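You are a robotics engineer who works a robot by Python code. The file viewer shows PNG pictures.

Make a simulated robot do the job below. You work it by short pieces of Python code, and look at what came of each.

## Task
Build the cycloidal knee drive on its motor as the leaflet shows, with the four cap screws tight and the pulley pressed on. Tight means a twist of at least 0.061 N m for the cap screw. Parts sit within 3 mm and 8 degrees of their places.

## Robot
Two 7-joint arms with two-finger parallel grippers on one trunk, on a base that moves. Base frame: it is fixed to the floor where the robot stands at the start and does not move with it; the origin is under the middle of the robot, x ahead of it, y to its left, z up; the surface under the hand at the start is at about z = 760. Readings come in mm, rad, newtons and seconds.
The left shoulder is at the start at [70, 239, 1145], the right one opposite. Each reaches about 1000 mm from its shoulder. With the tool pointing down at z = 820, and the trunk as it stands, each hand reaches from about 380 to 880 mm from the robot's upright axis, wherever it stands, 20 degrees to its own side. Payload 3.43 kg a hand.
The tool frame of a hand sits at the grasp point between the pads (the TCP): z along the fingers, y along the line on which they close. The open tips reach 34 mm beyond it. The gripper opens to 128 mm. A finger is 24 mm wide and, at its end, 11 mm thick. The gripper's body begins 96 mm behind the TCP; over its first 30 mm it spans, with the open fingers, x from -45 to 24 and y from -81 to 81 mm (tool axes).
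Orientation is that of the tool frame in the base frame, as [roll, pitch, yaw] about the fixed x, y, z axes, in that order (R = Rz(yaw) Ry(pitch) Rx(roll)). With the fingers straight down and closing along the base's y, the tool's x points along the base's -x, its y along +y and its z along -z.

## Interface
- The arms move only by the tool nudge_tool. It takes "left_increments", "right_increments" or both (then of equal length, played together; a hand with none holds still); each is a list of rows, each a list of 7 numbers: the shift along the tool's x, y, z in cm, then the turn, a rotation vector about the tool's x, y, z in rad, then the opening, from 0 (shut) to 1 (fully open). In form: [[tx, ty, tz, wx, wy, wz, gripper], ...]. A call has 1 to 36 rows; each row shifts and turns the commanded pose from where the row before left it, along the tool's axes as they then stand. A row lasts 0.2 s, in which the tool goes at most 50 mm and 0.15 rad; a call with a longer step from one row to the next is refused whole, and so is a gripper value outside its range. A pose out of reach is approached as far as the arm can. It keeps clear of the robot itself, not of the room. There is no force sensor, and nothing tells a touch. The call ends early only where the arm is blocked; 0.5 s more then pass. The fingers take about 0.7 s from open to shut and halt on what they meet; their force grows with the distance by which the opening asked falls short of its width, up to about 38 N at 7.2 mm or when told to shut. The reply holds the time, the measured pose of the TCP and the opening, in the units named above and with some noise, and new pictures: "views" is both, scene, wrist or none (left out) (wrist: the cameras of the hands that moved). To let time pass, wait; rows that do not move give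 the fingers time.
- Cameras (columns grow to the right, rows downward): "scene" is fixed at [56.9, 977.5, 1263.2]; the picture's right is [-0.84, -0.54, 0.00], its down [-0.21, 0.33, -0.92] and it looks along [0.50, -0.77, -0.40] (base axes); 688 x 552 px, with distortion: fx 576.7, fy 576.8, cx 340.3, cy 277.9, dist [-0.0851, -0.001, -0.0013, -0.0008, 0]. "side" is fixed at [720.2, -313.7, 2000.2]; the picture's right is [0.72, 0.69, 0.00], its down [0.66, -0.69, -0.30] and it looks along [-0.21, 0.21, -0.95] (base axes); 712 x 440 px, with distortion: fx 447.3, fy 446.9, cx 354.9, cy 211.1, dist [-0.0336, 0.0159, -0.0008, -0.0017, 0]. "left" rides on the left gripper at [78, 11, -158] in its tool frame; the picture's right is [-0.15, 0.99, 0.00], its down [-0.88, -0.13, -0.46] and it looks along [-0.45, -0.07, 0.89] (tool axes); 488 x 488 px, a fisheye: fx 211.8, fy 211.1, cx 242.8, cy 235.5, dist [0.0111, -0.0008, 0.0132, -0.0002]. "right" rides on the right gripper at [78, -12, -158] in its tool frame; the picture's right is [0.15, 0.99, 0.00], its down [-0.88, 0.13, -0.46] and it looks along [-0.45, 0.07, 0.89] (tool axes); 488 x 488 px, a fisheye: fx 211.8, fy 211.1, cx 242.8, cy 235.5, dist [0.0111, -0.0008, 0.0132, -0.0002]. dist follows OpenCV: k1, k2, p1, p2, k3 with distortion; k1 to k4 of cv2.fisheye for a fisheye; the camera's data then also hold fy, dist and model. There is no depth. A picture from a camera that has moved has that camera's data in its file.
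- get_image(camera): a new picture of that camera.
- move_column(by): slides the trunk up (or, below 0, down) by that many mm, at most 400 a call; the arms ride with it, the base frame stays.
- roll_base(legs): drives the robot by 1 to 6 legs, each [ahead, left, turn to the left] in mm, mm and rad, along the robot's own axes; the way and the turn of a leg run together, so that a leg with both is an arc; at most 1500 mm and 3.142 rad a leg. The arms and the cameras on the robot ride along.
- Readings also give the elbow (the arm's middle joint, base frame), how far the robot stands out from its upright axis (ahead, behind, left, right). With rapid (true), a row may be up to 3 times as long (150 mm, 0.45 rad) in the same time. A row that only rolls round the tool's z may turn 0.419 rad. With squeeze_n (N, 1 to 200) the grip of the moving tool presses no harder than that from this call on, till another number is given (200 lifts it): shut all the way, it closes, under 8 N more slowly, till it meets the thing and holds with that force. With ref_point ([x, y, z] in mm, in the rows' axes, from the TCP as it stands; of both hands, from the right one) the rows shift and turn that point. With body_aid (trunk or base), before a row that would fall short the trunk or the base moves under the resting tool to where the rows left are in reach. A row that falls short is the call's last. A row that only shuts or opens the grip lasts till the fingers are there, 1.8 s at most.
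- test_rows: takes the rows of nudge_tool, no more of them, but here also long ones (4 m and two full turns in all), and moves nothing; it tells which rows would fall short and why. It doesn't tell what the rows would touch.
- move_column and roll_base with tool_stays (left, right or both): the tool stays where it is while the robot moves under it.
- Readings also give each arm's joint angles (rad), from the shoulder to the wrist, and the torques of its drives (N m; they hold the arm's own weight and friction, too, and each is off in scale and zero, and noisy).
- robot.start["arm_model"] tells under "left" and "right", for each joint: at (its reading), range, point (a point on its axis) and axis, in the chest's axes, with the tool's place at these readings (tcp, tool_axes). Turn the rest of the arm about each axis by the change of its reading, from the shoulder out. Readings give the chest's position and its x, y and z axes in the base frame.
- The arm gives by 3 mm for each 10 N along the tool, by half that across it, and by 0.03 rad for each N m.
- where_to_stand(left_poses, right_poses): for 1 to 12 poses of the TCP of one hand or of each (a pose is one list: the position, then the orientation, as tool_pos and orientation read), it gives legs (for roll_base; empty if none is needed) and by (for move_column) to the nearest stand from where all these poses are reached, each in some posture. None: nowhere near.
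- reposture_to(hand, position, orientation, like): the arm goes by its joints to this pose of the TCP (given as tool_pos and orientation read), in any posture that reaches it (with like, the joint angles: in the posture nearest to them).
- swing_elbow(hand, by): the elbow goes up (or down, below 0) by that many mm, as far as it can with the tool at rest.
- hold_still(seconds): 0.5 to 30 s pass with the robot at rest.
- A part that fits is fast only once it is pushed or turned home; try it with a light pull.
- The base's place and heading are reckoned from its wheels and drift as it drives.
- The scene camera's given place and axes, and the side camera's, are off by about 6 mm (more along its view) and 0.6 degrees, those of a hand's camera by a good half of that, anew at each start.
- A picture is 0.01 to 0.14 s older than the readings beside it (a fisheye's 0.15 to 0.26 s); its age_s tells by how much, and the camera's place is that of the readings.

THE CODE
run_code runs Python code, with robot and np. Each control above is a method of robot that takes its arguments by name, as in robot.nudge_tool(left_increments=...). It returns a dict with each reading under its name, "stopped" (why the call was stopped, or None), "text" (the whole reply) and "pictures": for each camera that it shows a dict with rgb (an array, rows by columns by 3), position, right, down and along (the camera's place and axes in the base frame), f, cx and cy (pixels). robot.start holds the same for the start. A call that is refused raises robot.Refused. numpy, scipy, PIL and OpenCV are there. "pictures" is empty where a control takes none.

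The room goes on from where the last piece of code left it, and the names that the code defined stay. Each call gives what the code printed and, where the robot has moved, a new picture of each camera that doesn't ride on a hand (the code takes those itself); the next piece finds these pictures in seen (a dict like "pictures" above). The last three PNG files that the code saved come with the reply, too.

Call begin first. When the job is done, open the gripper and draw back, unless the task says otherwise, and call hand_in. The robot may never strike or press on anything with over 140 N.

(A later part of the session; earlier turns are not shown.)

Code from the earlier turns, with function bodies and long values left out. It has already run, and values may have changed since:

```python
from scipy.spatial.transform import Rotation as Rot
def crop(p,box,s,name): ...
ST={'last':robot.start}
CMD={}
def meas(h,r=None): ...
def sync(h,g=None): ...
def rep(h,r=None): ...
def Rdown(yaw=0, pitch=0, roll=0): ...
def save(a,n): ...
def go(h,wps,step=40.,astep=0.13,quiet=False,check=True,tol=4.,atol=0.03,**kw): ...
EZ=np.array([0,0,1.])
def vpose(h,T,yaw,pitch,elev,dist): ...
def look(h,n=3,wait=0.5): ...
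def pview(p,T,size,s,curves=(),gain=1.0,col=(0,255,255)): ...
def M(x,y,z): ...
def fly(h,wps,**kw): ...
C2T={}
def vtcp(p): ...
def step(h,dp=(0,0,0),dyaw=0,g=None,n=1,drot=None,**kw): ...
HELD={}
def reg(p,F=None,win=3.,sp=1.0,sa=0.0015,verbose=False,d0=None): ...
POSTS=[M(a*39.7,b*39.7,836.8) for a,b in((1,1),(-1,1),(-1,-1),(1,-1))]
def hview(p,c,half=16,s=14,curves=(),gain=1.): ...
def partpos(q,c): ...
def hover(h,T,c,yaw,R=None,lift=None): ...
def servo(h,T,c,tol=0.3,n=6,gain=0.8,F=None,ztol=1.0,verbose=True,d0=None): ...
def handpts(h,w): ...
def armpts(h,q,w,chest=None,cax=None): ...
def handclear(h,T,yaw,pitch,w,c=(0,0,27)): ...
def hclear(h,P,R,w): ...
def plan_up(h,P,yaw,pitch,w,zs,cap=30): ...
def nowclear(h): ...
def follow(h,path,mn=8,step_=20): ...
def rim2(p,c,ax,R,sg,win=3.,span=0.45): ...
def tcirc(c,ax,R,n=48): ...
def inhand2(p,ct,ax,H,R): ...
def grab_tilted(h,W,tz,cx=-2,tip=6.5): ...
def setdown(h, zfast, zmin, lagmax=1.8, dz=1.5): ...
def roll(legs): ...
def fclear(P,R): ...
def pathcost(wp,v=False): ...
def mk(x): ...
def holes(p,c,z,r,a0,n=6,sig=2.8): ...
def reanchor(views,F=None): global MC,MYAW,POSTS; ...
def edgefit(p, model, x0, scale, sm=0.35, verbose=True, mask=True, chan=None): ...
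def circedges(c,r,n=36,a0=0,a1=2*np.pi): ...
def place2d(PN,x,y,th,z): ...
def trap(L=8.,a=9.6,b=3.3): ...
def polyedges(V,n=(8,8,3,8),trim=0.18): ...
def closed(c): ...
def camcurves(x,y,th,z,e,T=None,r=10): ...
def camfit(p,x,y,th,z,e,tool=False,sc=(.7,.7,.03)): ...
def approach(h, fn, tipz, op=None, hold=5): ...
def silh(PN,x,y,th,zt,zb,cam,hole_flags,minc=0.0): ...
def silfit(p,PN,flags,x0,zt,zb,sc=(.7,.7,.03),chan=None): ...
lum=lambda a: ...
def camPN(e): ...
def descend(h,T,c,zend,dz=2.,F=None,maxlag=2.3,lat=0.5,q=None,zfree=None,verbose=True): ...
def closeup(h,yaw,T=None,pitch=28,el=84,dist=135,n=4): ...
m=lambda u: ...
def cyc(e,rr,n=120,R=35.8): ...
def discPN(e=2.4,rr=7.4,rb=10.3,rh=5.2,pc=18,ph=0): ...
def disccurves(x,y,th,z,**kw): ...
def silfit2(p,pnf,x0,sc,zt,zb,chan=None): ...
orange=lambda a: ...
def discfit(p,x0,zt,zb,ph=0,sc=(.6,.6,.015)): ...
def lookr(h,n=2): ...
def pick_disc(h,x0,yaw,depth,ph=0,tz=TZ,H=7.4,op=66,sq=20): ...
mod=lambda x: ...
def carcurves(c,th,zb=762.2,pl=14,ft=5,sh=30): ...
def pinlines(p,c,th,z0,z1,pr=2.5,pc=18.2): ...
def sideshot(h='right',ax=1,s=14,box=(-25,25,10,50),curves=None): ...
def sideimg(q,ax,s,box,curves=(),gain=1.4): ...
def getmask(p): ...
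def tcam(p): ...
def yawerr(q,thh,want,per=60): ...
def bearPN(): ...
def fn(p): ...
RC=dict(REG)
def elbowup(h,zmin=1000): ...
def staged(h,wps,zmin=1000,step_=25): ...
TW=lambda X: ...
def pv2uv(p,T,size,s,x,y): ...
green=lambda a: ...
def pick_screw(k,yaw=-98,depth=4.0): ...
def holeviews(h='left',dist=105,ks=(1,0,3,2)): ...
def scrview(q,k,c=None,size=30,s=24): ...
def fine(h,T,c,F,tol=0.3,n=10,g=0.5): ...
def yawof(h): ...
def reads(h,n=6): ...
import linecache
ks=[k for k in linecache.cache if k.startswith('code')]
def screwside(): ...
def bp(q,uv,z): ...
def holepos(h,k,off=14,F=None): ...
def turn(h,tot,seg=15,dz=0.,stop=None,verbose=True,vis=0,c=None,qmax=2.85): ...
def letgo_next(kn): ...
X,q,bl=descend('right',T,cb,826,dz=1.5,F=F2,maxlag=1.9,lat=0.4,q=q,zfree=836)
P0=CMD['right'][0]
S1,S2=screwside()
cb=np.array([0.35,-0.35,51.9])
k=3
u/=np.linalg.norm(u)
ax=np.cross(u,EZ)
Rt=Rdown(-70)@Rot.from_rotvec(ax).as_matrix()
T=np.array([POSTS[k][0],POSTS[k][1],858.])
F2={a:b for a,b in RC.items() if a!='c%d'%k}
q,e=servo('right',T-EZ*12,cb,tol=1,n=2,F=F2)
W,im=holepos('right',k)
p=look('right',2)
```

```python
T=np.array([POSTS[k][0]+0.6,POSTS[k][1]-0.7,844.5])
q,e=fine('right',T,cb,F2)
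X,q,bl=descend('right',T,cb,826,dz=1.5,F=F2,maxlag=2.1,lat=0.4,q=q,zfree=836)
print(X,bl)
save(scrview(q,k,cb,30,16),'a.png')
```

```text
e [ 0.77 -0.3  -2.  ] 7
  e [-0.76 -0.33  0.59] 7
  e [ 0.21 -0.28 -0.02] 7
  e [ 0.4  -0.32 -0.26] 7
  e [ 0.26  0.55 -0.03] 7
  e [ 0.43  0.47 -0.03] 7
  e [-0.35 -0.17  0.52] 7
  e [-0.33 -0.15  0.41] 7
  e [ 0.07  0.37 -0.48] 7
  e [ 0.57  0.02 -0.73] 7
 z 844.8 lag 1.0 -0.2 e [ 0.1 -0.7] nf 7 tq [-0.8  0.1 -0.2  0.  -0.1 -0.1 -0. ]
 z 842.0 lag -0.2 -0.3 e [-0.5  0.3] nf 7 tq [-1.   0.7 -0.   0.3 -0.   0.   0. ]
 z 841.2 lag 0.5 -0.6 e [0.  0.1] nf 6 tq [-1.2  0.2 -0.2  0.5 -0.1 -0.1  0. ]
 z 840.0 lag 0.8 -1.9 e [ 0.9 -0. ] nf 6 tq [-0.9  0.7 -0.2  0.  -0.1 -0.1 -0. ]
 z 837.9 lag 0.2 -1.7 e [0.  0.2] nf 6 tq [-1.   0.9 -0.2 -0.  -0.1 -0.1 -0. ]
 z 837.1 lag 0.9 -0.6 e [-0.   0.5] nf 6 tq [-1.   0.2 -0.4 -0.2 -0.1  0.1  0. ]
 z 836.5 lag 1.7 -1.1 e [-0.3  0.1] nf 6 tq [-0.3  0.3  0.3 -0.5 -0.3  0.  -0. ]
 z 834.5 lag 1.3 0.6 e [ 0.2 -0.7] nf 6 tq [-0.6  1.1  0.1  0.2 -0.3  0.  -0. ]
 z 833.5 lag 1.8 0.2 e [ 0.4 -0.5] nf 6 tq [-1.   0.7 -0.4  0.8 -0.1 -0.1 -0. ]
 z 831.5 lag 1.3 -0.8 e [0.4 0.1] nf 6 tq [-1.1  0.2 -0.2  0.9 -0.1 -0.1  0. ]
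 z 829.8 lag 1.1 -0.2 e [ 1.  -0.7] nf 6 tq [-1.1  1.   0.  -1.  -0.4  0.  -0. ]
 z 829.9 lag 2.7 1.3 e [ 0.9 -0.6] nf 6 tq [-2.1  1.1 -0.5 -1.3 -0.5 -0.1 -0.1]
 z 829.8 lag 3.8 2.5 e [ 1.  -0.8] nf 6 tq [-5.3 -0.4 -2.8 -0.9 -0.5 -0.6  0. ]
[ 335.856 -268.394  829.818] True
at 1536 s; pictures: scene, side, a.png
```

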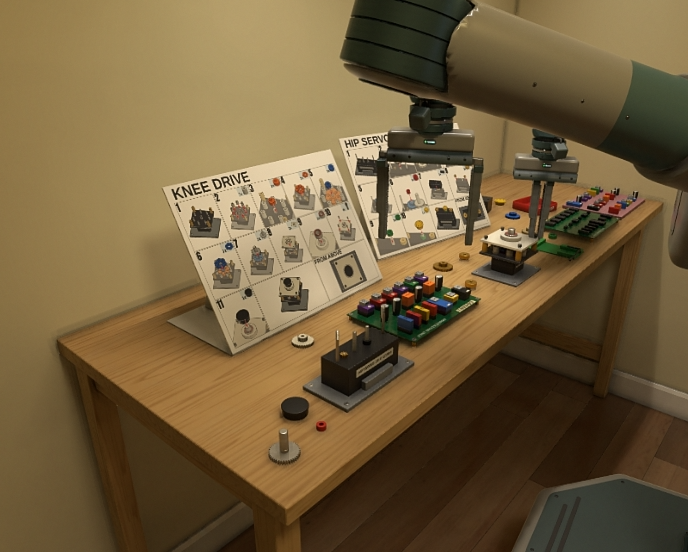

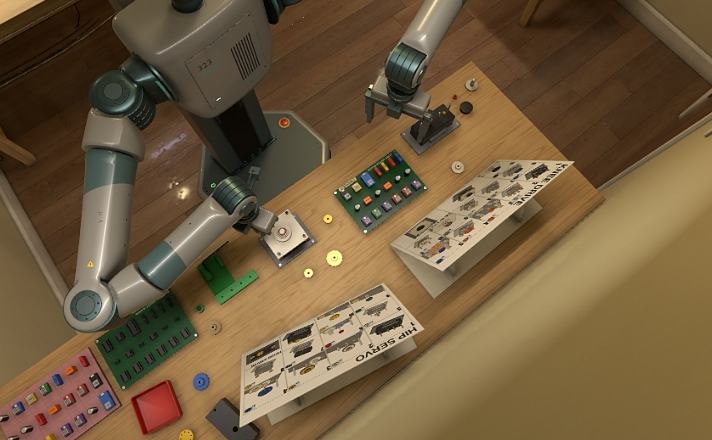

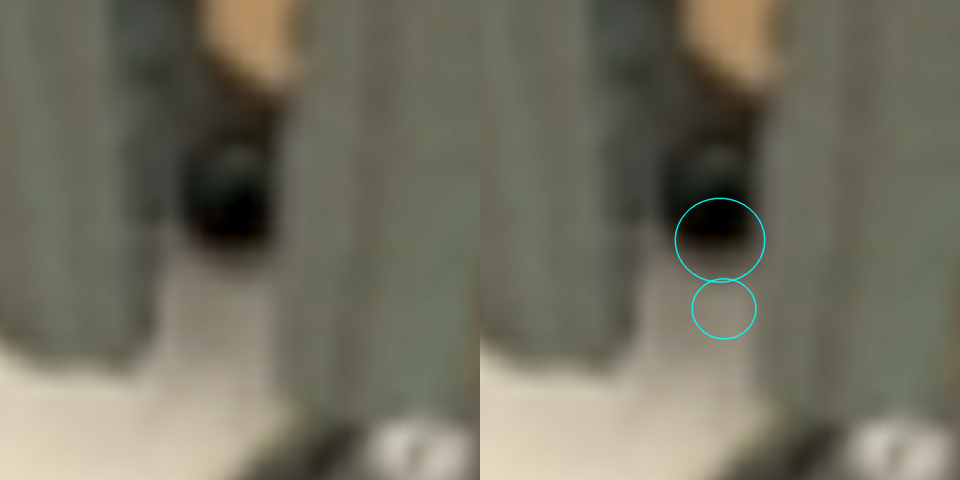

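```python
RC.pop('c3',None)
cf=np.array([0,0.1,35.3])
def spin(h,dy,seg=23.):
    n=int(np.ceil(abs(dy)/seg)); p,R,g=CMD[h]; a=np.radians(dy)/n
    rv=R.T@(EZ*a)
    rows=[[0.,0.,0.,0.,0.,float(rv[2]),g] for i in range(n)]
    t=robot.test_rows(**{h+'_increments':rows})['text']; assert 'every row is in reach' in t,t
    r=robot.nudge_tool(**{h+'_increments':rows}); ST['last']=r
    CMD[h]=[p,R@Rot.from_rotvec([0,0,rv[2]*n]).as_matrix(),g]
    extra=[l for l in r['text'].split('\n') if ('short' in l or 'stopped' in l or 'blocked' in l or 'back' in l)]
    if r['stopped'] or extra: print(extra); rep(h); sync(h); raise RuntimeError('STOPPED')
def q7(h='right'): return ST['last'][h+'_joint angles'][6]
def spinto(qt,h='right'): spin(h,-np.degrees(qt-q7(h)),seg=15)
def level(h='right'):
    q=reg(look(h,2,0.5),RC); z=vtcp(q)[1][:,2]; rv=np.cross(z,-EZ); print('tilt',(z[:2]*1e3).round(0)); return rv
h='right'
step(h,(0,0,3.0)); step(h,g=0.14); step(h); HELD[h]=[]
step(h,(0,0,8),n=2)
go(h,[(CMD[h][0],Rdown(-70))],quiet=True,tol=6); level()
T=np.array([POSTS[3][0],POSTS[3][1]-0.1,846.2])
q,e=servo(h,T+EZ*6,cf,tol=0.8,n=2,F=RC)
q,e=fine(h,T,cf,RC,tol=0.45,n=6)
im=scrview(q,3,None,30,16); save(im,'a.png')
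spinto(-2.75); rep(h)
p=look(h,2); q=reg(p,RC,verbose=True); print(T-partpos(q,cf)); crop(p,(120,100,370,350),4,'b.png')
```

```text
tilt [1. 2.]
 servo e [ 0.1   0.45 -1.97] d [-1.6 -0.1  0.8] nf 6 rms 0.15 tilt [0. 2.]
 servo e [-0.5   0.59  0.57] d [-1.1 -1.   0.8] nf 6 rms 0.18 tilt [-1.  2.]
  e [-0.42  0.61 -5.41] 6
  e [ 0.48 -0.29 -1.56] 6
  e [-0.81 -0.41  0.64] 6
  e [-0.83 -0.38  0.66] 6
  e [-0.43  0.14 -0.39] 6
right t 1548.9 pos [ 336.4 -268.6  878.7] err [ 0.9  1.2 -1.4] aerr [0.001 0.008 0.002] w 18.3 q [1.449, 0.878, -1.524, 2.461, -1.655, 1.599, -2.751] 
reg [ 1.712 -1.292 -3.302] [-0.531 -0.603 10.17 ] rms 0.2 ['g2', 'm0']
[-0.819  0.354  2.887]
at 1549 s; pictures: scene, side, a.png, b.png
```

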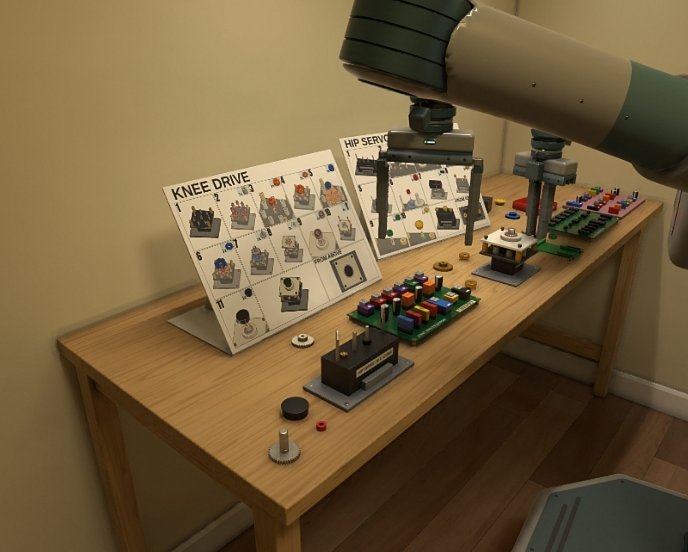

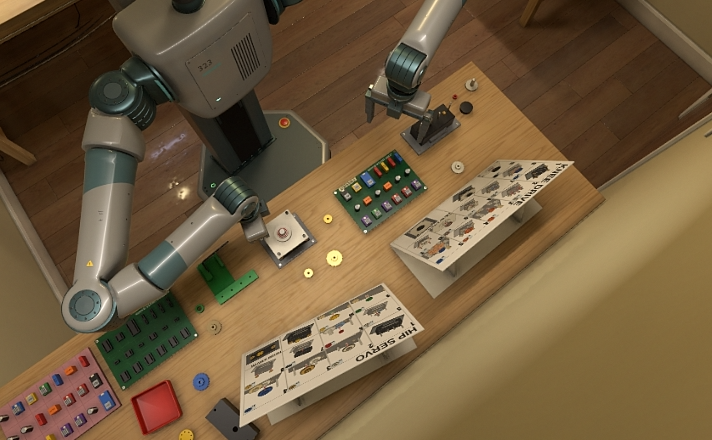

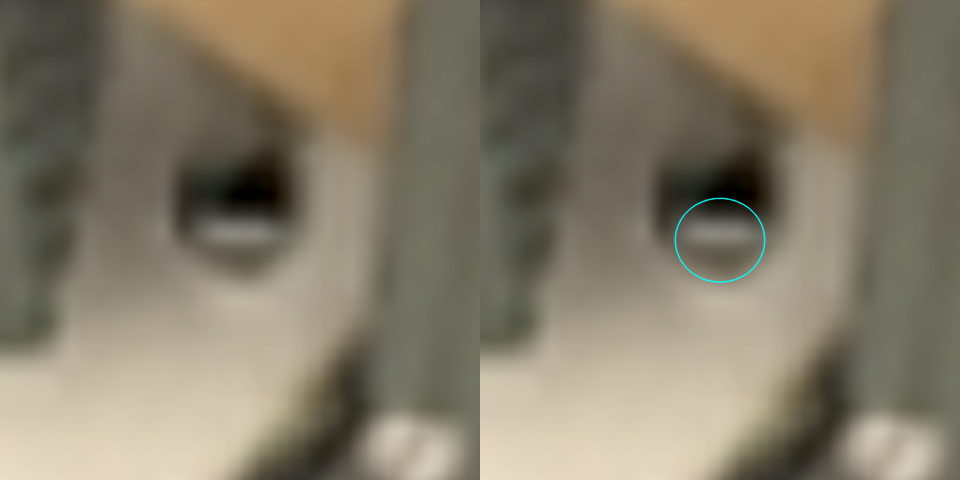

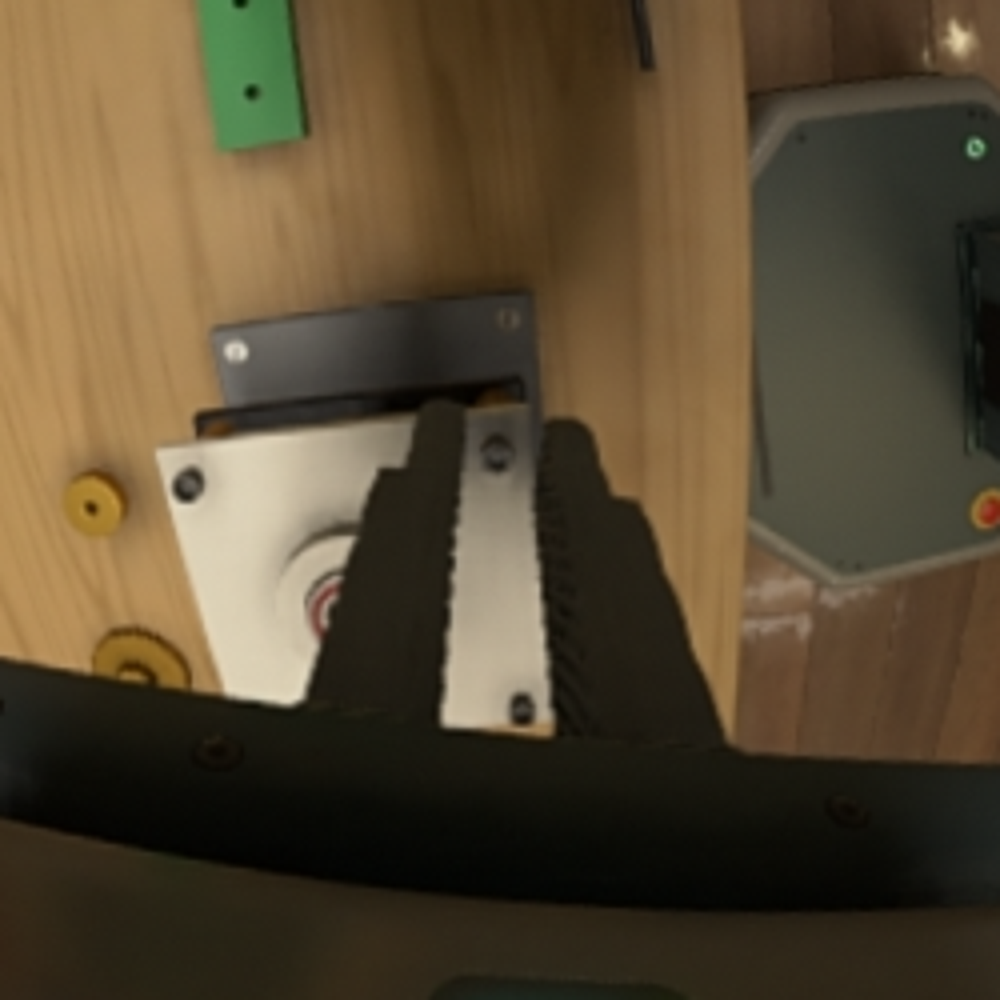

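```python
step(h,g=0.0,squeeze_n=20); p=look(h,1,1.0); print('w',p['w'])
step(h,(0,0,-1.3))
L,st=turn(h,-330,15,-0.04,stop=0.31,vis=4,c=cf)
```

```text
w 6.9
 yaw 53 q7 -2.49 tq [23.93 10.24  0.55 -0.32  0.22] P [ 337.2 -268.8  878.8] lag 0.0 ye 0.18 w 7.0 
 yaw 38 q7 -2.22 tq [24.26  8.76  1.02 -0.33  0.24] P [ 337.1 -268.8  878.8] lag 0.1 ye -0.00 w 7.0 
 yaw 23 q7 -1.96 tq [25.08  9.77  0.81 -0.88  0.27] P [ 337.2 -268.8  878.7] lag -0.0 ye -0.02 w 7.0 
 yaw 8 q7 -1.70 tq [22.75  8.48  0.94 -0.85  0.24] P [ 337.2 -268.9  878.7] lag 0.0 ye -0.03 w 7.0 [ 336.8 -269.4  846.2] nf5
 yaw -7 q7 -1.44 tq [24.9   9.48  0.82 -0.4   0.25] P [ 337.3 -269.1  878.6] lag -0.0 ye -0.11 w 7.0 
 yaw -22 q7 -1.18 tq [23.85 10.42  0.6  -0.46  0.23] P [ 337.3 -269.2  878.6] lag 0.0 ye -0.06 w 7.0 
 yaw -37 q7 -0.92 tq [23.77 10.19  0.63 -0.35  0.22] P [ 337.1 -269.2  879. ] lag 0.5 ye 0.16 w 6.3 
 yaw -52 q7 -0.65 tq [23.56  9.79  0.23 -0.89  0.25] P [ 337.2 -269.2  879.1] lag 0.6 ye 0.03 w 6.3 [ 337.2 -269.2  846.7] nf7
 yaw -67 q7 -0.39 tq [22.71  9.7   0.58 -1.33  0.26] P [ 337.1 -269.1  879. ] lag 0.5 ye 0.08 w 6.3 
 yaw -82 q7 -0.14 tq [22.79  9.56  0.67 -0.49  0.26] P [ 337.1 -269.2  879. ] lag 0.6 ye 0.18 w 6.3 
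 yaw -97 q7 0.13 tq [23.39  9.6   0.98 -0.86  0.25] P [ 337.  -269.1  879. ] lag 0.6 ye 0.17 w 6.3 
 yaw -112 q7 0.39 tq [24.52  9.94  0.75 -0.37  0.24] P [ 336.9 -269.1  879. ] lag 0.7 ye 0.16 w 6.3 [ 336.6 -268.8  845.8] nf4
 yaw -127 q7 0.65 tq [22.16  9.06  0.64 -0.57  0.23] P [ 336.9 -269.1  879. ] lag 0.7 ye 0.09 w 6.3 
 yaw -142 q7 0.91 tq [23.59  8.56  0.57 -0.4   0.25] P [ 336.8 -269.2  879. ] lag 0.7 ye 0.08 w 6.3 
 yaw -157 q7 1.18 tq [23.75 10.65  0.48 -1.43  0.25] P [ 337.1 -269.   879. ] lag 0.8 ye -0.11 w 6.3 
reg: few features []
 yaw -172 q7 1.43 tq [24.72 11.12  0.26 -0.83  0.21] P [ 337.1 -269.1  878.9] lag 0.7 ye 0.11 w 6.3 
 yaw 173 q7 1.69 tq [24.42  9.31  0.22 -0.87  0.24] P [ 337.1 -269.   878.9] lag 0.8 ye 0.04 w 6.3 
 yaw 158 q7 1.96 tq [22.4   9.08  0.56 -0.47  0.26] P [ 336.9 -269.   878.9] lag 0.8 ye 0.09 w 6.3 
 yaw 143 q7 2.21 tq [22.94  9.95  0.35 -1.06  0.26] P [ 336.9 -269.   878.8] lag 0.7 ye 0.02 w 6.1 
 yaw 128 q7 2.48 tq [22.59  9.2   0.56 -0.56  0.25] P [ 336.9 -268.9  878.8] lag 0.8 ye 0.01 w 6.1 [ 335.5 -266.8  846.3] nf2
 yaw 113 q7 2.74 tq [22.98  9.87  0.76 -0.49  0.24] P [ 336.9 -269.   878.8] lag 0.8 ye -0.12 w 6.1
at 1574 s; pictures: scene, side
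```

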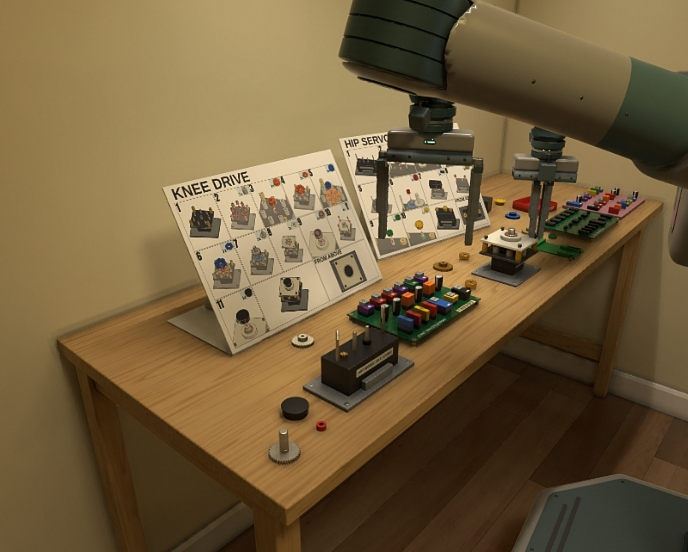

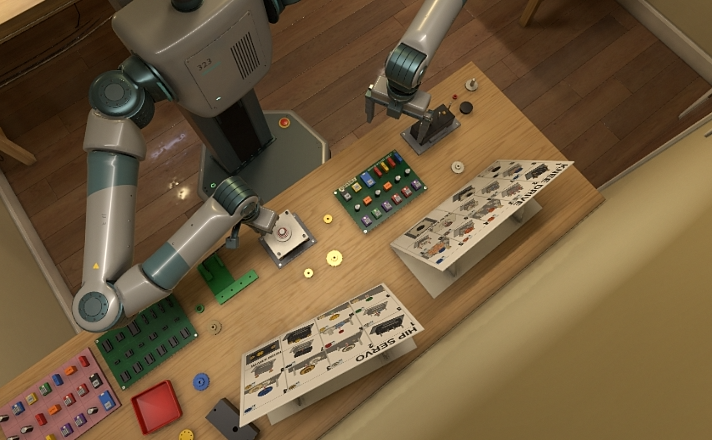

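```python
p=look(h,4,0.5); im0=hview(p,[0,0,33],10,24,gain=2.5)
step(h,(0,0,0.7)); step(h,g=0.14); step(h)
p=look(h,4,0.5); im1=hview(p,[0,0,33],10,24,gain=2.5)
save(np.hstack([im0,im1]),'a.png')
step(h,(0,0,50),n=4); spinto(0.0)
for k_ in ks:
    src=''.join(linecache.getlines(k_))
    if 'vpose(' in src and int(k_[4:])<114: last=(k_,src)
print(last[0]); print(last[1])
```

```text
code104

P,R=vpose('right',(SC0[1]+SC0[2])/2,-170,55,33,125); print(P,P+R@C2T['right'][0],P+R@np.array([12,0,34]),hclear('right',P,R,80))
staged('right',[((380,-430,900),Rdown(-150)),(P+EZ*70,R,0.6),(P,None)],zmin=960); print(nowclear('right'))
SS=look('right',5); step('right',(0,0,70),n=4); fly('right',[((390,-430,900),Rdown(-120))])
save(pview(SS,(SC0[1]+SC0[2])/2-EZ*3,(110,40),12,gain=1.8),'a.png')
at 1581 s; pictures: scene, side, a.png
```

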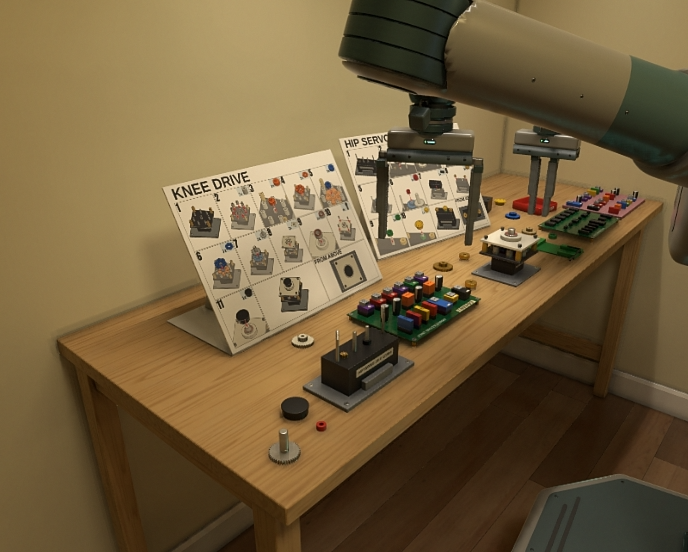

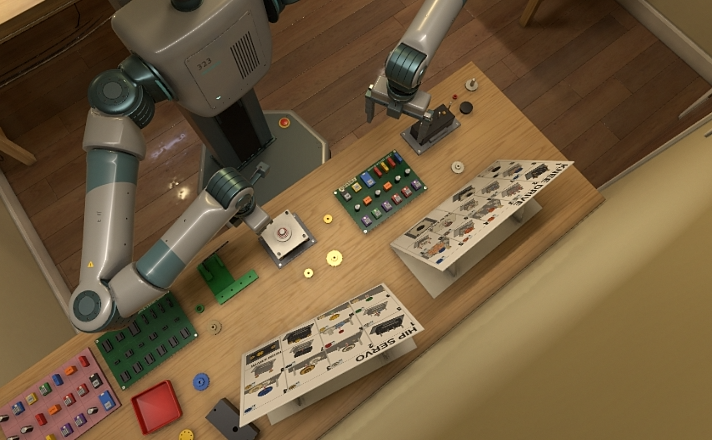

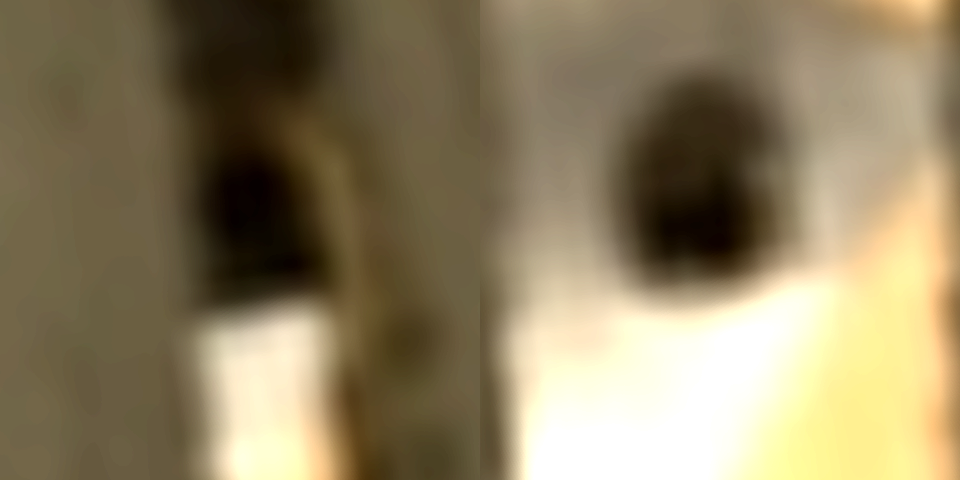

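```python
def parkR(): fly('right',[(CMD['right'][0]*[1,1,0]+[0,0,960],None),((400,-560,1020),Rdown(-90))])
def coverside(dx=0,z=845,elev=3,dist=150):
    P,R=vpose('left',M(0,dx,z),-98.7,72,elev,dist); tip=P+R@np.array([12,0,34]); print('cam',P+R@C2T['left'][0],'tip',tip)
    assert tip[2]>815
    staged('left',[((400,-20,980),Rdown(-90),0.95),(P+[0,30,90],Rdown(-98.7,25),0.95),(None,Rdown(-98.7,50)),(None,R),(P+[0,0,40],None),(P,None)])
    q=look('left',6); print(ST['last']['left_elbow'])
    staged('left',[(P+[0,0,90],None),(None,Rdown(-98.7,35)),((420,150,980),Rdown(-70))])
    return q
P,R=vpose('left',M(0,0,838),-98.7,72,6,150); print(P,P+R@C2T['left'][0],P+R@np.array([12,0,34]),P+R@np.array([24,0,-96]))
parkR()
SD=coverside(z=838,elev=6)
save(np.vstack([pview(SD,M(-20,0,843),(130,40),10,gain=1.5),np.hstack([pview(SD,[POSTS[k][0],POSTS[k][1],845],(20,20),16,gain=1.5) for k in (1,0,3,2)]+[np.zeros((320,20,3),np.uint8)])]),'a.png')
```

```text
[ 366.795 -258.496  879.037] [406.626 -88.292 850.101] [ 362.464 -286.794  857.118] [ 381.727 -160.914  885.877]
cam [406.626 -88.292 850.101] tip [ 362.464 -286.794  857.118]
elbow 998.5 -> [407.7, 297.6, 1042.7]
[404.2, 292.3, 1022.8]
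at 1607 s; pictures: scene, side, a.png
```

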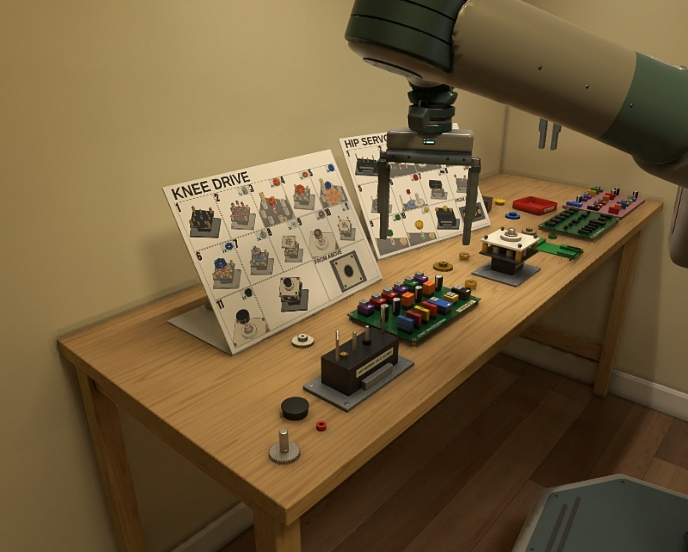

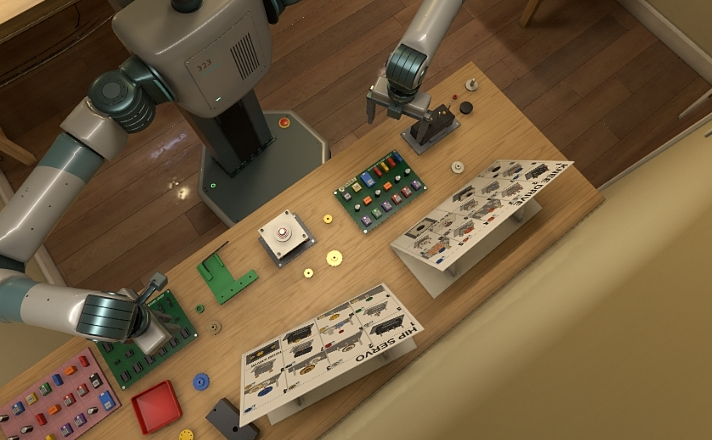

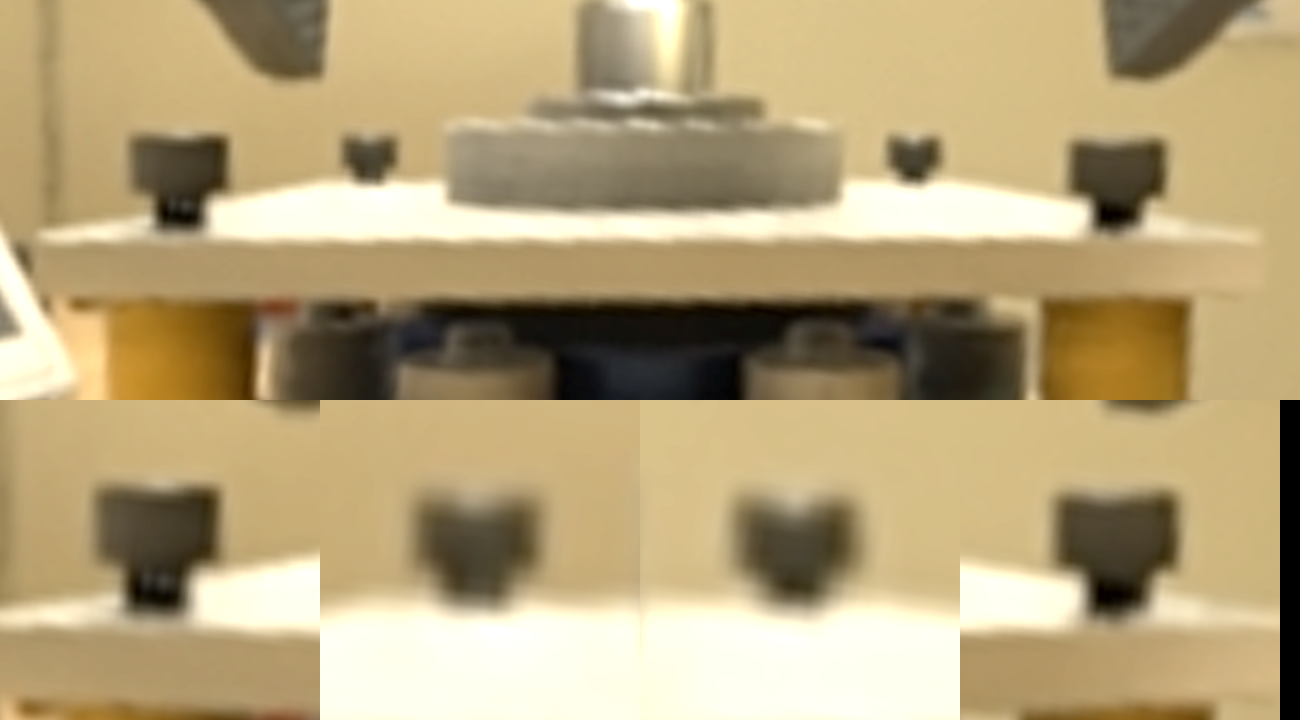

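```python
GY={0:0,1:-20,2:-60,3:-70}
def goto_screw(k,z=843.6):
    h='right'; T=np.array([POSTS[k][0],POSTS[k][1]-0.1,z])
    p0=CMD[h][0]
    if p0[2]<925: step(h,(0,0,930-p0[2]),n=4)
    if abs(q7())>0.5: spinto(0.)
    fly(h,[((T[0],T[1],930),Rdown(GY[k]),0.14)]); go(h,[((T[0],T[1],893),None)],step=15,quiet=True,tol=6)
    q,e=servo(h,np.array([T[0],T[1],855]),cf,tol=0.7,n=3,F=RC)
    step(h,(0,0,-7),n=2)
    q,e=fine(h,T,cf,RC,tol=0.45,n=6); return q
def stroke(sq=20,stop=0.305,seg=15,dz=-0.015,verbose=False):
    h='right'; spinto(-2.75)
    step(h,g=0.0,squeeze_n=sq); ST['last']=robot.hold_still(seconds=0.8); w=ST['last'][h+'_grip_width']
    L,st=turn(h,-330,seg,dz,stop=stop,verbose=verbose,c=cf)
    print('w0',w,'tq',L[:,1].round(2).tolist(),'z',L[[0,-1],2],'w',L[-1,4],'stop',st)
    if not st:
        step(h,g=0.14); step(h,(0,0,-dz*len(L)))
    return L,st
q=goto_screw(3)
for i in range(4):
    L,st=stroke()
    if st: break
rep('right')
```

```text
servo e [ 1.17  0.82 -5.91] d [-0.9  1.1  0.1] nf 6 rms 0.1 tilt [-1.  8.]
 servo e [0.04 1.14 0.2 ] d [-0.6  0.4  0.9] nf 6 rms 0.1 tilt [-2.  7.]
 servo e [ 0.62 -0.86  0.15] d [ 0.1 -0.6  1.5] nf 6 rms 0.17 tilt [0. 8.]
  e [-0.23 -1.71 -5.04] 6
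  e [ 0.21  0.31 -0.91] 6
w0 7.1 tq [0.26, 0.26, 0.27, 0.29, 0.2, 0.26, 0.25, 0.28, 0.27, 0.25, 0.27, 0.23, 0.27, 0.23, 0.27, 0.19, 0.24, 0.26, 0.24, 0.26, 0.23] z [875.9 876.6] w 6.7 stop False
w0 7.1 tq [0.22, 0.26, 0.23, 0.24, 0.19, 0.26, 0.22, 0.28, 0.25, 0.26, 0.27, 0.27, 0.26, 0.2, 0.25, 0.25, 0.23, 0.25, 0.27, 0.21, 0.24] z [875.1 874.8] w 6.7 stop False
w0 5.9 tq [0.24, 0.23, 0.3, 0.25, 0.27, 0.25, 0.27, 0.26, 0.23, 0.23, 0.25, 0.25, 0.26, 0.28, 0.27, 0.25, 0.25, 0.25, 0.25, 0.21, 0.24] z [877.8 877.3] w 5.9 stop False
w0 6.3 tq [0.25, 0.25, 0.24, 0.24, 0.22, 0.25, 0.25, 0.25, 0.24, 0.26, 0.26, 0.24, 0.25, 0.27, 0.28, 0.29, 0.27, 0.31] z [877.6 876.3] w 6.3 stop True
right t 1732.8 pos [ 335.3 -268.9  876.3] err [-1.9 -1.1  0.4] aerr [ 0.005 -0.005 -0.   ] w 6.3 q [1.312, 0.871, -1.344, 2.471, -1.662, 1.71, 1.972]
at 1733 s; pictures: scene, side
```

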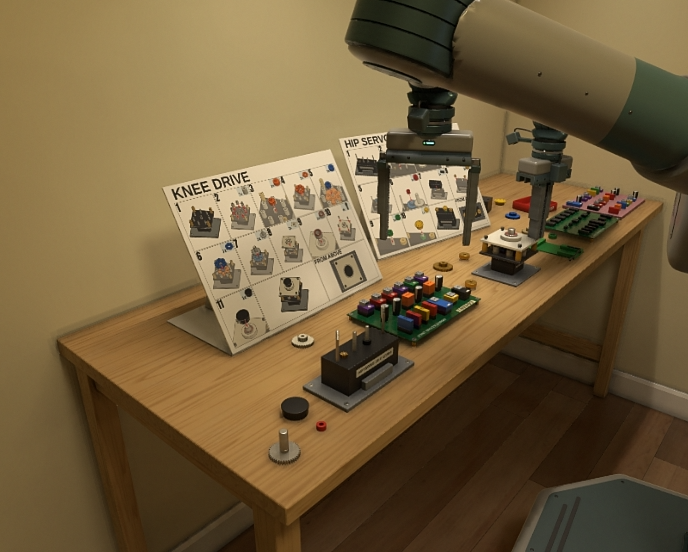

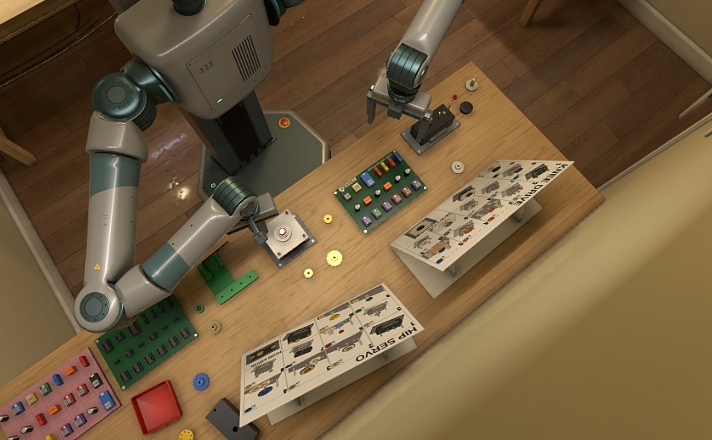

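```python
def tq7(n=6,h='right'):
    a=[ST['last'][h+'_joint torques'][6]]
    for i in range(n-1):
        ST['last']=robot.hold_still(seconds=0.5); a.append(ST['last'][h+'_joint torques'][6])
    return np.array(a)
a=tq7(8); print('now',a.round(2),a.mean().round(3))
for i in range(4):
    step(h,dyaw=-10); a=tq7(8); print('q7 %.2f'%q7(),a.round(2),a.mean().round(3),'w',ST['last']['right_grip_width'],meas(h)[0])
    if a.mean()>0.37: break
```

```text
now [0.31 0.24 0.28 0.24 0.25 0.25 0.28 0.27] 0.265
q7 2.15 [0.29 0.28 0.26 0.27 0.26 0.27 0.27 0.26] 0.27 w 6.3 [ 335.3 -269.   876.4]
q7 2.32 [0.27 0.3  0.28 0.19 0.27 0.19 0.22 0.21] 0.241 w 0.2 [ 335.2 -269.7  879.8]
q7 2.50 [0.26 0.2  0.21 0.25 0.22 0.24 0.24 0.21] 0.229 w 0.2 [ 335.3 -270.5  879.5]
q7 2.67 [0.22 0.23 0.23 0.22 0.23 0.21 0.23 0.23] 0.225 w 0.2 [ 335.  -270.3  879.5]
at 1754 s; pictures: scene, side
```

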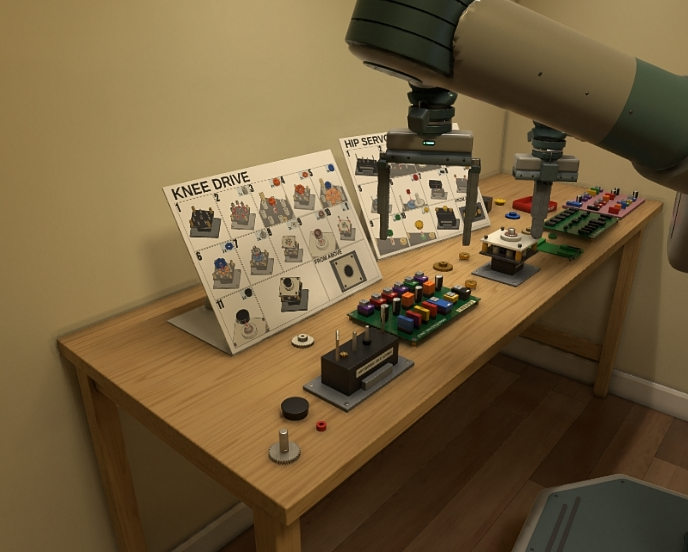

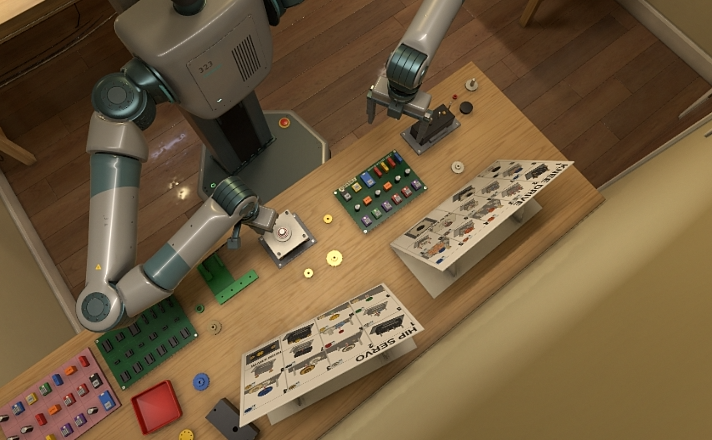

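```python
print('CMD z',CMD[h][0][2])
step(h,(0,0,10),n=3); step(h,g=0.14); step(h)
spin(h,(-70-yawof(h))%360,seg=15); print(yawof(h),q7())
T=np.array([POSTS[3][0],POSTS[3][1]-0.1,846.])
q,e=fine(h,T,cf,RC,tol=0.45,n=6); save(scrview(q,3,None,30,16),'a.png')
for i in range(8):
    r=step(h,(0,0,-1.0)); q=reg(look(h,2,0.5),RC); print('cmd %.1f fk %.1f vis'%(CMD[h][0][2],meas(h)[0][2]),partpos(q,cf).round(2),np.array(ST['last']['right_joint torques']).round(1))
```

```text
CMD z 875.9463675511248
-70.00000000000428 -0.34
  e [ 0.56  0.56 -8.35] 6
Traceback (most recent call last):
  File "code150", line 5, in <module>
    q,e=fine(h,T,cf,RC,tol=0.45,n=6); save(scrview(q,3,None,30,16),'a.png')
        ~~~~^^^^^^^^^^^^^^^^^^^^^^^^
  File "code121", line 5, in fine
    assert np.linalg.norm(e)<8
           ^^^^^^^^^^^^^^^^^^^
AssertionError
at 1760 s; pictures: scene, side
```

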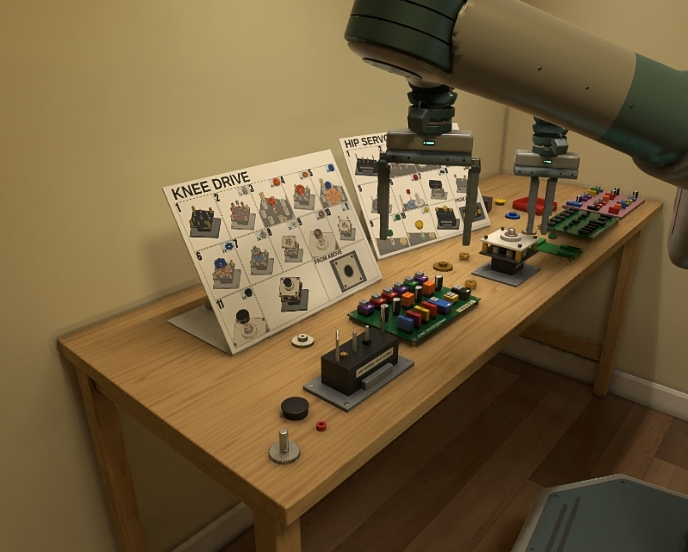

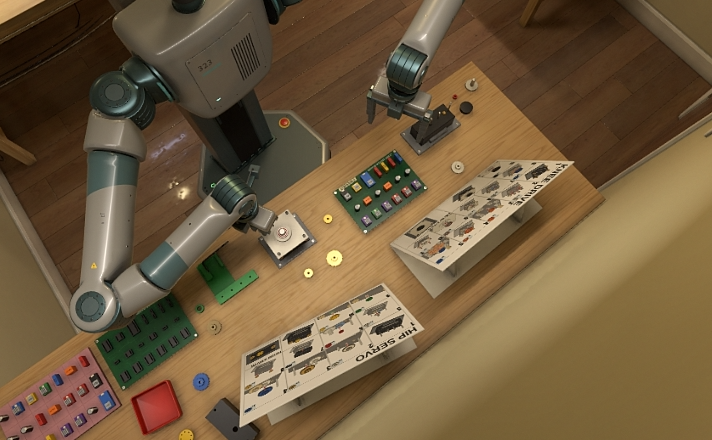

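```python
step(h,(0.4,0.4,-6),n=2)
q,e=fine(h,T,cf,RC,tol=0.45,n=6); save(scrview(q,3,None,30,16),'a.png')
for i in range(8):
    r=step(h,(0,0,-1.0)); q=reg(look(h,2,0.5),RC); print('cmd %.1f fk %.1f vis'%(CMD[h][0][2],meas(h)[0][2]),partpos(q,cf).round(2),np.array(ST['last']['right_joint torques']).round(1))
```

```text
e [ 0.47  0.44 -2.87] 6
  e [-0.51  0.78 -1.43] 6
  e [-0.11  0.35  0.08] 6
cmd 875.5 fk 877.0 vis [ 336.68 -268.03  844.51] [26.2  3.8 11.3  1.2  0.3 -0.1  0.2]
cmd 874.5 fk 874.6 vis [ 335.92 -268.64  842.72] [26.8  3.8 11.2  1.2  0.3 -0.1  0.2]
cmd 873.5 fk 874.6 vis [ 336.8  -268.28  842.24] [26.4  3.6 11.3  1.4  0.3 -0.1  0.2]
cmd 872.5 fk 874.6 vis [ 336.71 -268.3   842.22] [25.   2.9  9.9  1.8  0.6 -0.3  0.2]
cmd 871.5 fk 874.5 vis [ 336.66 -268.19  842.21] [23.8  2.8  9.1  1.5  0.6 -0.5  0.2]
cmd 870.5 fk 874.5 vis [ 336.46 -268.23  842.19] [22.8  3.1  8.4  1.4  0.6 -0.4  0.3]
cmd 869.5 fk 874.5 vis [ 336.43 -267.96  842.  ] [22.5  2.9  8.4  1.2  0.5 -0.5  0.3]
cmd 868.5 fk 874.4 vis [ 336.28 -268.05  842.09] [20.2  2.9  6.4  1.2  0.4 -0.8  0.2]
at 1772 s; pictures: scene, side, a.png
```

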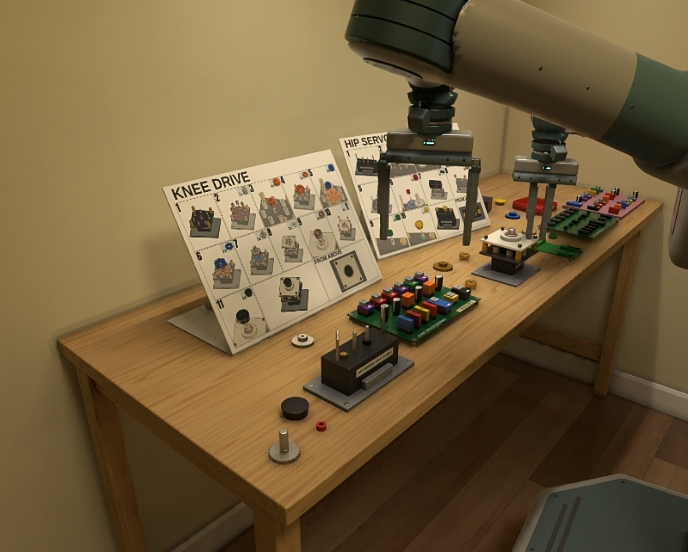

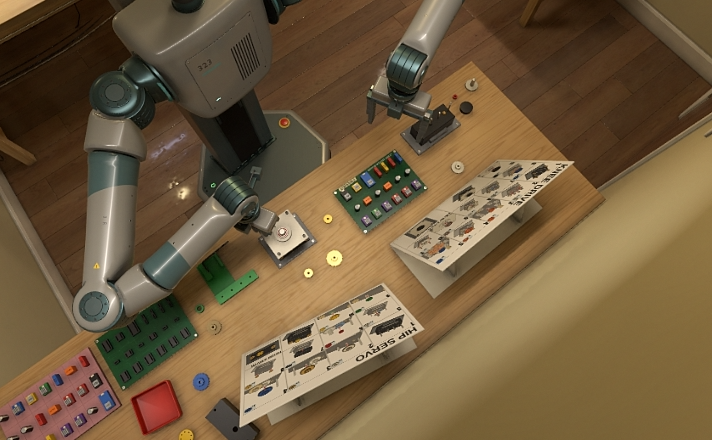

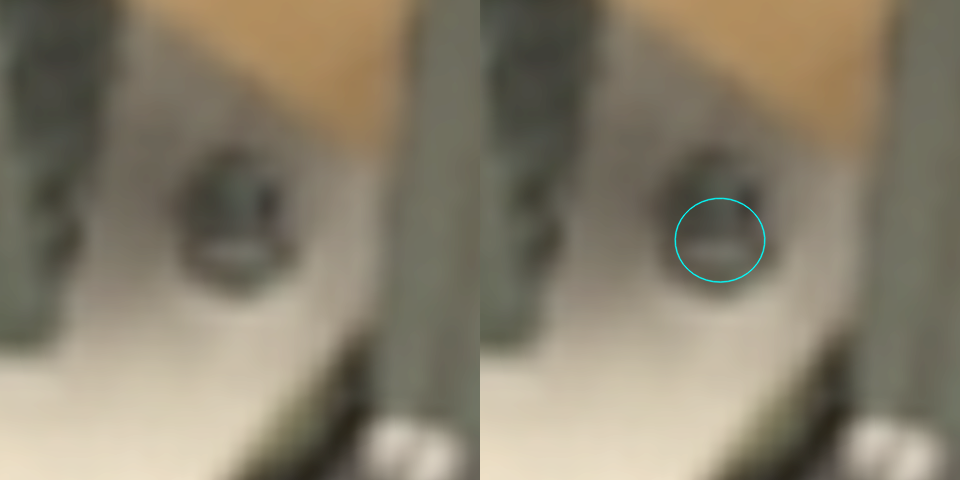

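```python
step(h,(0,0,5.0),n=2); print('cmd',CMD[h][0][2],'fk',meas(h)[0],ST['last']['right_joint torques'])
step(h,g=0.0,squeeze_n=200); ST['last']=robot.hold_still(seconds=0.8); print('w',ST['last']['right_grip_width'],'fk',meas(h)[0],ST['last']['right_joint torques'])
def creep(n,d=-6,lim=0.36,m=5):
    out=[]
    for i in range(n):
        if q7()>2.8: break
        step(h,dyaw=d); a=tq7(m); w=ST['last']['right_grip_width']; out.append(a.mean())
        print('q7 %.2f'%q7(),'t7 %.3f'%a.mean(),'w',w,meas(h)[0],'lag %.1f'%(meas(h)[0][2]-CMD[h][0][2]),np.array(ST['last']['right_joint torques'])[:6].round(1))
        if a.mean()>lim or w<5: break
    return np.array(out)
o=creep(14)
```

```text
cmd 873.5115444657273 fk [ 335.5 -268.7  874.6] [26.26, 4.12, 11.1, 0.98, 0.37, 0.02, 0.19]
w 7.0 fk [ 335.5 -268.8  874.7] [27.36, 2.87, 12.41, 0.74, 0.04, -0.75, 0.24]
q7 -0.24 t7 0.246 w 6.9 [ 335.6 -268.4  874.7] lag 1.2 [27.4  2.8 12.3  0.9 -0.1 -0.5]
q7 -0.14 t7 0.220 w 6.8 [ 335.7 -268.8  874.8] lag 1.3 [27.9  3.7 12.4  0.1 -0.3 -0.2]
q7 -0.04 t7 0.240 w 6.8 [ 335.8 -269.2  874.8] lag 1.3 [26.8  3.9 11.2  0.9  0.3  0.6]
q7 0.07 t7 0.240 w 6.8 [ 335.8 -269.1  874.8] lag 1.3 [24.6  3.2  9.4  1.7  0.7 -0.1]
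q7 0.18 t7 0.242 w 6.8 [ 335.9 -269.   874.8] lag 1.3 [25.2  3.6 10.8  2.1  0.8 -0.4]
q7 0.28 t7 0.256 w 6.8 [ 336.  -269.   874.8] lag 1.3 [26.1  3.1 10.8  2.2  0.8 -0.3]
q7 0.39 t7 0.236 w 6.8 [ 336.  -269.   874.8] lag 1.3 [25.7  3.1 10.8  1.9  0.9 -0.3]
q7 0.49 t7 0.276 w 6.8 [ 336.  -268.9  874.7] lag 1.2 [25.5  3.3 10.7  2.   0.8 -0.3]
q7 0.60 t7 0.256 w 7.0 [ 336.  -269.2  874.8] lag 1.3 [24.4  4.2 10.2  2.4  1.2  0. ]
q7 0.70 t7 0.256 w 7.0 [ 336.1 -269.1  874.8] lag 1.3 [25.8  3.4 11.   2.2  0.7 -0.5]
q7 0.80 t7 0.278 w 7.0 [ 336.  -269.3  874.8] lag 1.3 [25.   3.9 10.4  2.7  1.1 -0.1]
q7 0.91 t7 0.286 w 7.0 [ 336.8 -269.4  875.6] lag 2.1 [25.1  3.9 10.2  2.7  1.  -0.2]
q7 1.01 t7 0.250 w 7.1 [ 336.8 -269.4  875.6] lag 2.1 [25.7  3.9 11.1  2.2  0.6 -0.5]
q7 1.11 t7 0.262 w 7.1 [ 336.6 -269.5  875.6] lag 2.1 [26.1  3.6 11.2  1.9  0.5 -0.5]
at 1811 s; pictures: scene, side
```

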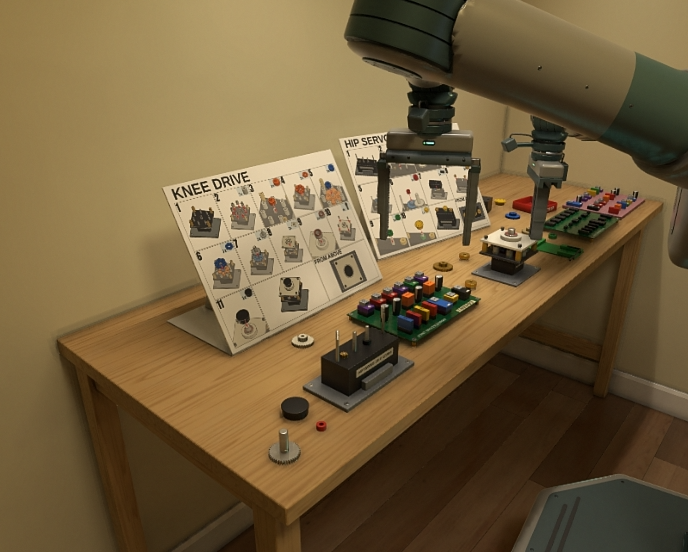

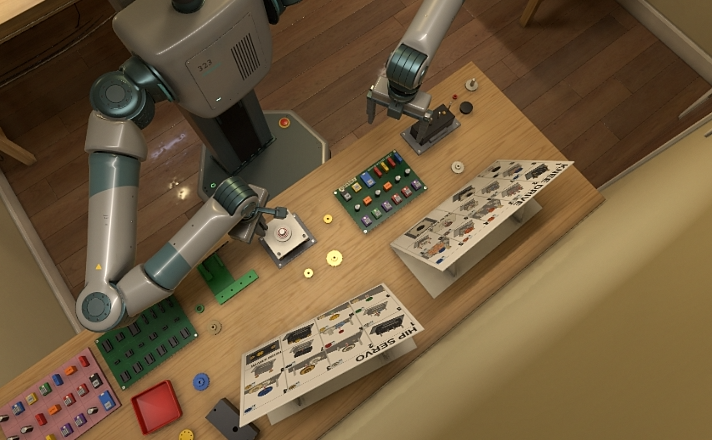

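```python
for i in range(10):
    if q7()>2.7: break
    step(h,dyaw=-10); a=tq7(6); w=ST['last']['right_grip_width']
    print('q7 %.2f'%q7(),a.round(2),'t7 %.3f'%a.mean(),'w',w,meas(h)[0],'lag %.1f'%(meas(h)[0][2]-CMD[h][0][2]))
    if a.mean()>0.36 or w<5: break
```

```text
q7 1.30 [0.26 0.22 0.25 0.22 0.24 0.17] t7 0.227 w 7.1 [ 336.6 -269.4  875.6] lag 2.1
q7 1.47 [0.29 0.25 0.24 0.24 0.24 0.23] t7 0.248 w 6.7 [ 337.  -269.5  875.6] lag 2.1
q7 1.64 [0.3  0.26 0.25 0.27 0.2  0.21] t7 0.248 w 6.7 [ 336.6 -269.5  875.6] lag 2.1
q7 1.82 [0.27 0.25 0.27 0.24 0.31 0.26] t7 0.267 w 6.8 [ 336.7 -269.9  875. ] lag 1.5
q7 1.99 [0.29 0.24 0.21 0.25 0.3  0.27] t7 0.260 w 6.9 [ 336.6 -269.7  875. ] lag 1.5
q7 2.16 [0.28 0.28 0.25 0.24 0.27 0.24] t7 0.260 w 6.9 [ 337.1 -269.8  875. ] lag 1.5
q7 2.34 [0.3  0.19 0.21 0.26 0.21 0.18] t7 0.225 w 6.9 [ 337.1 -269.9  875. ] lag 1.5
q7 2.51 [0.31 0.21 0.23 0.29 0.23 0.21] t7 0.247 w 6.8 [ 337.1 -269.6  875. ] lag 1.5
q7 2.69 [0.29 0.21 0.22 0.26 0.29 0.25] t7 0.253 w 7.0 [ 336.6 -268.5  876.4] lag 2.9
q7 2.86 [0.29 0.22 0.25 0.31 0.24 0.22] t7 0.255 w 7.0 [ 336.4 -269.2  875.6] lag 2.1
at 1846 s; pictures: scene, side
```

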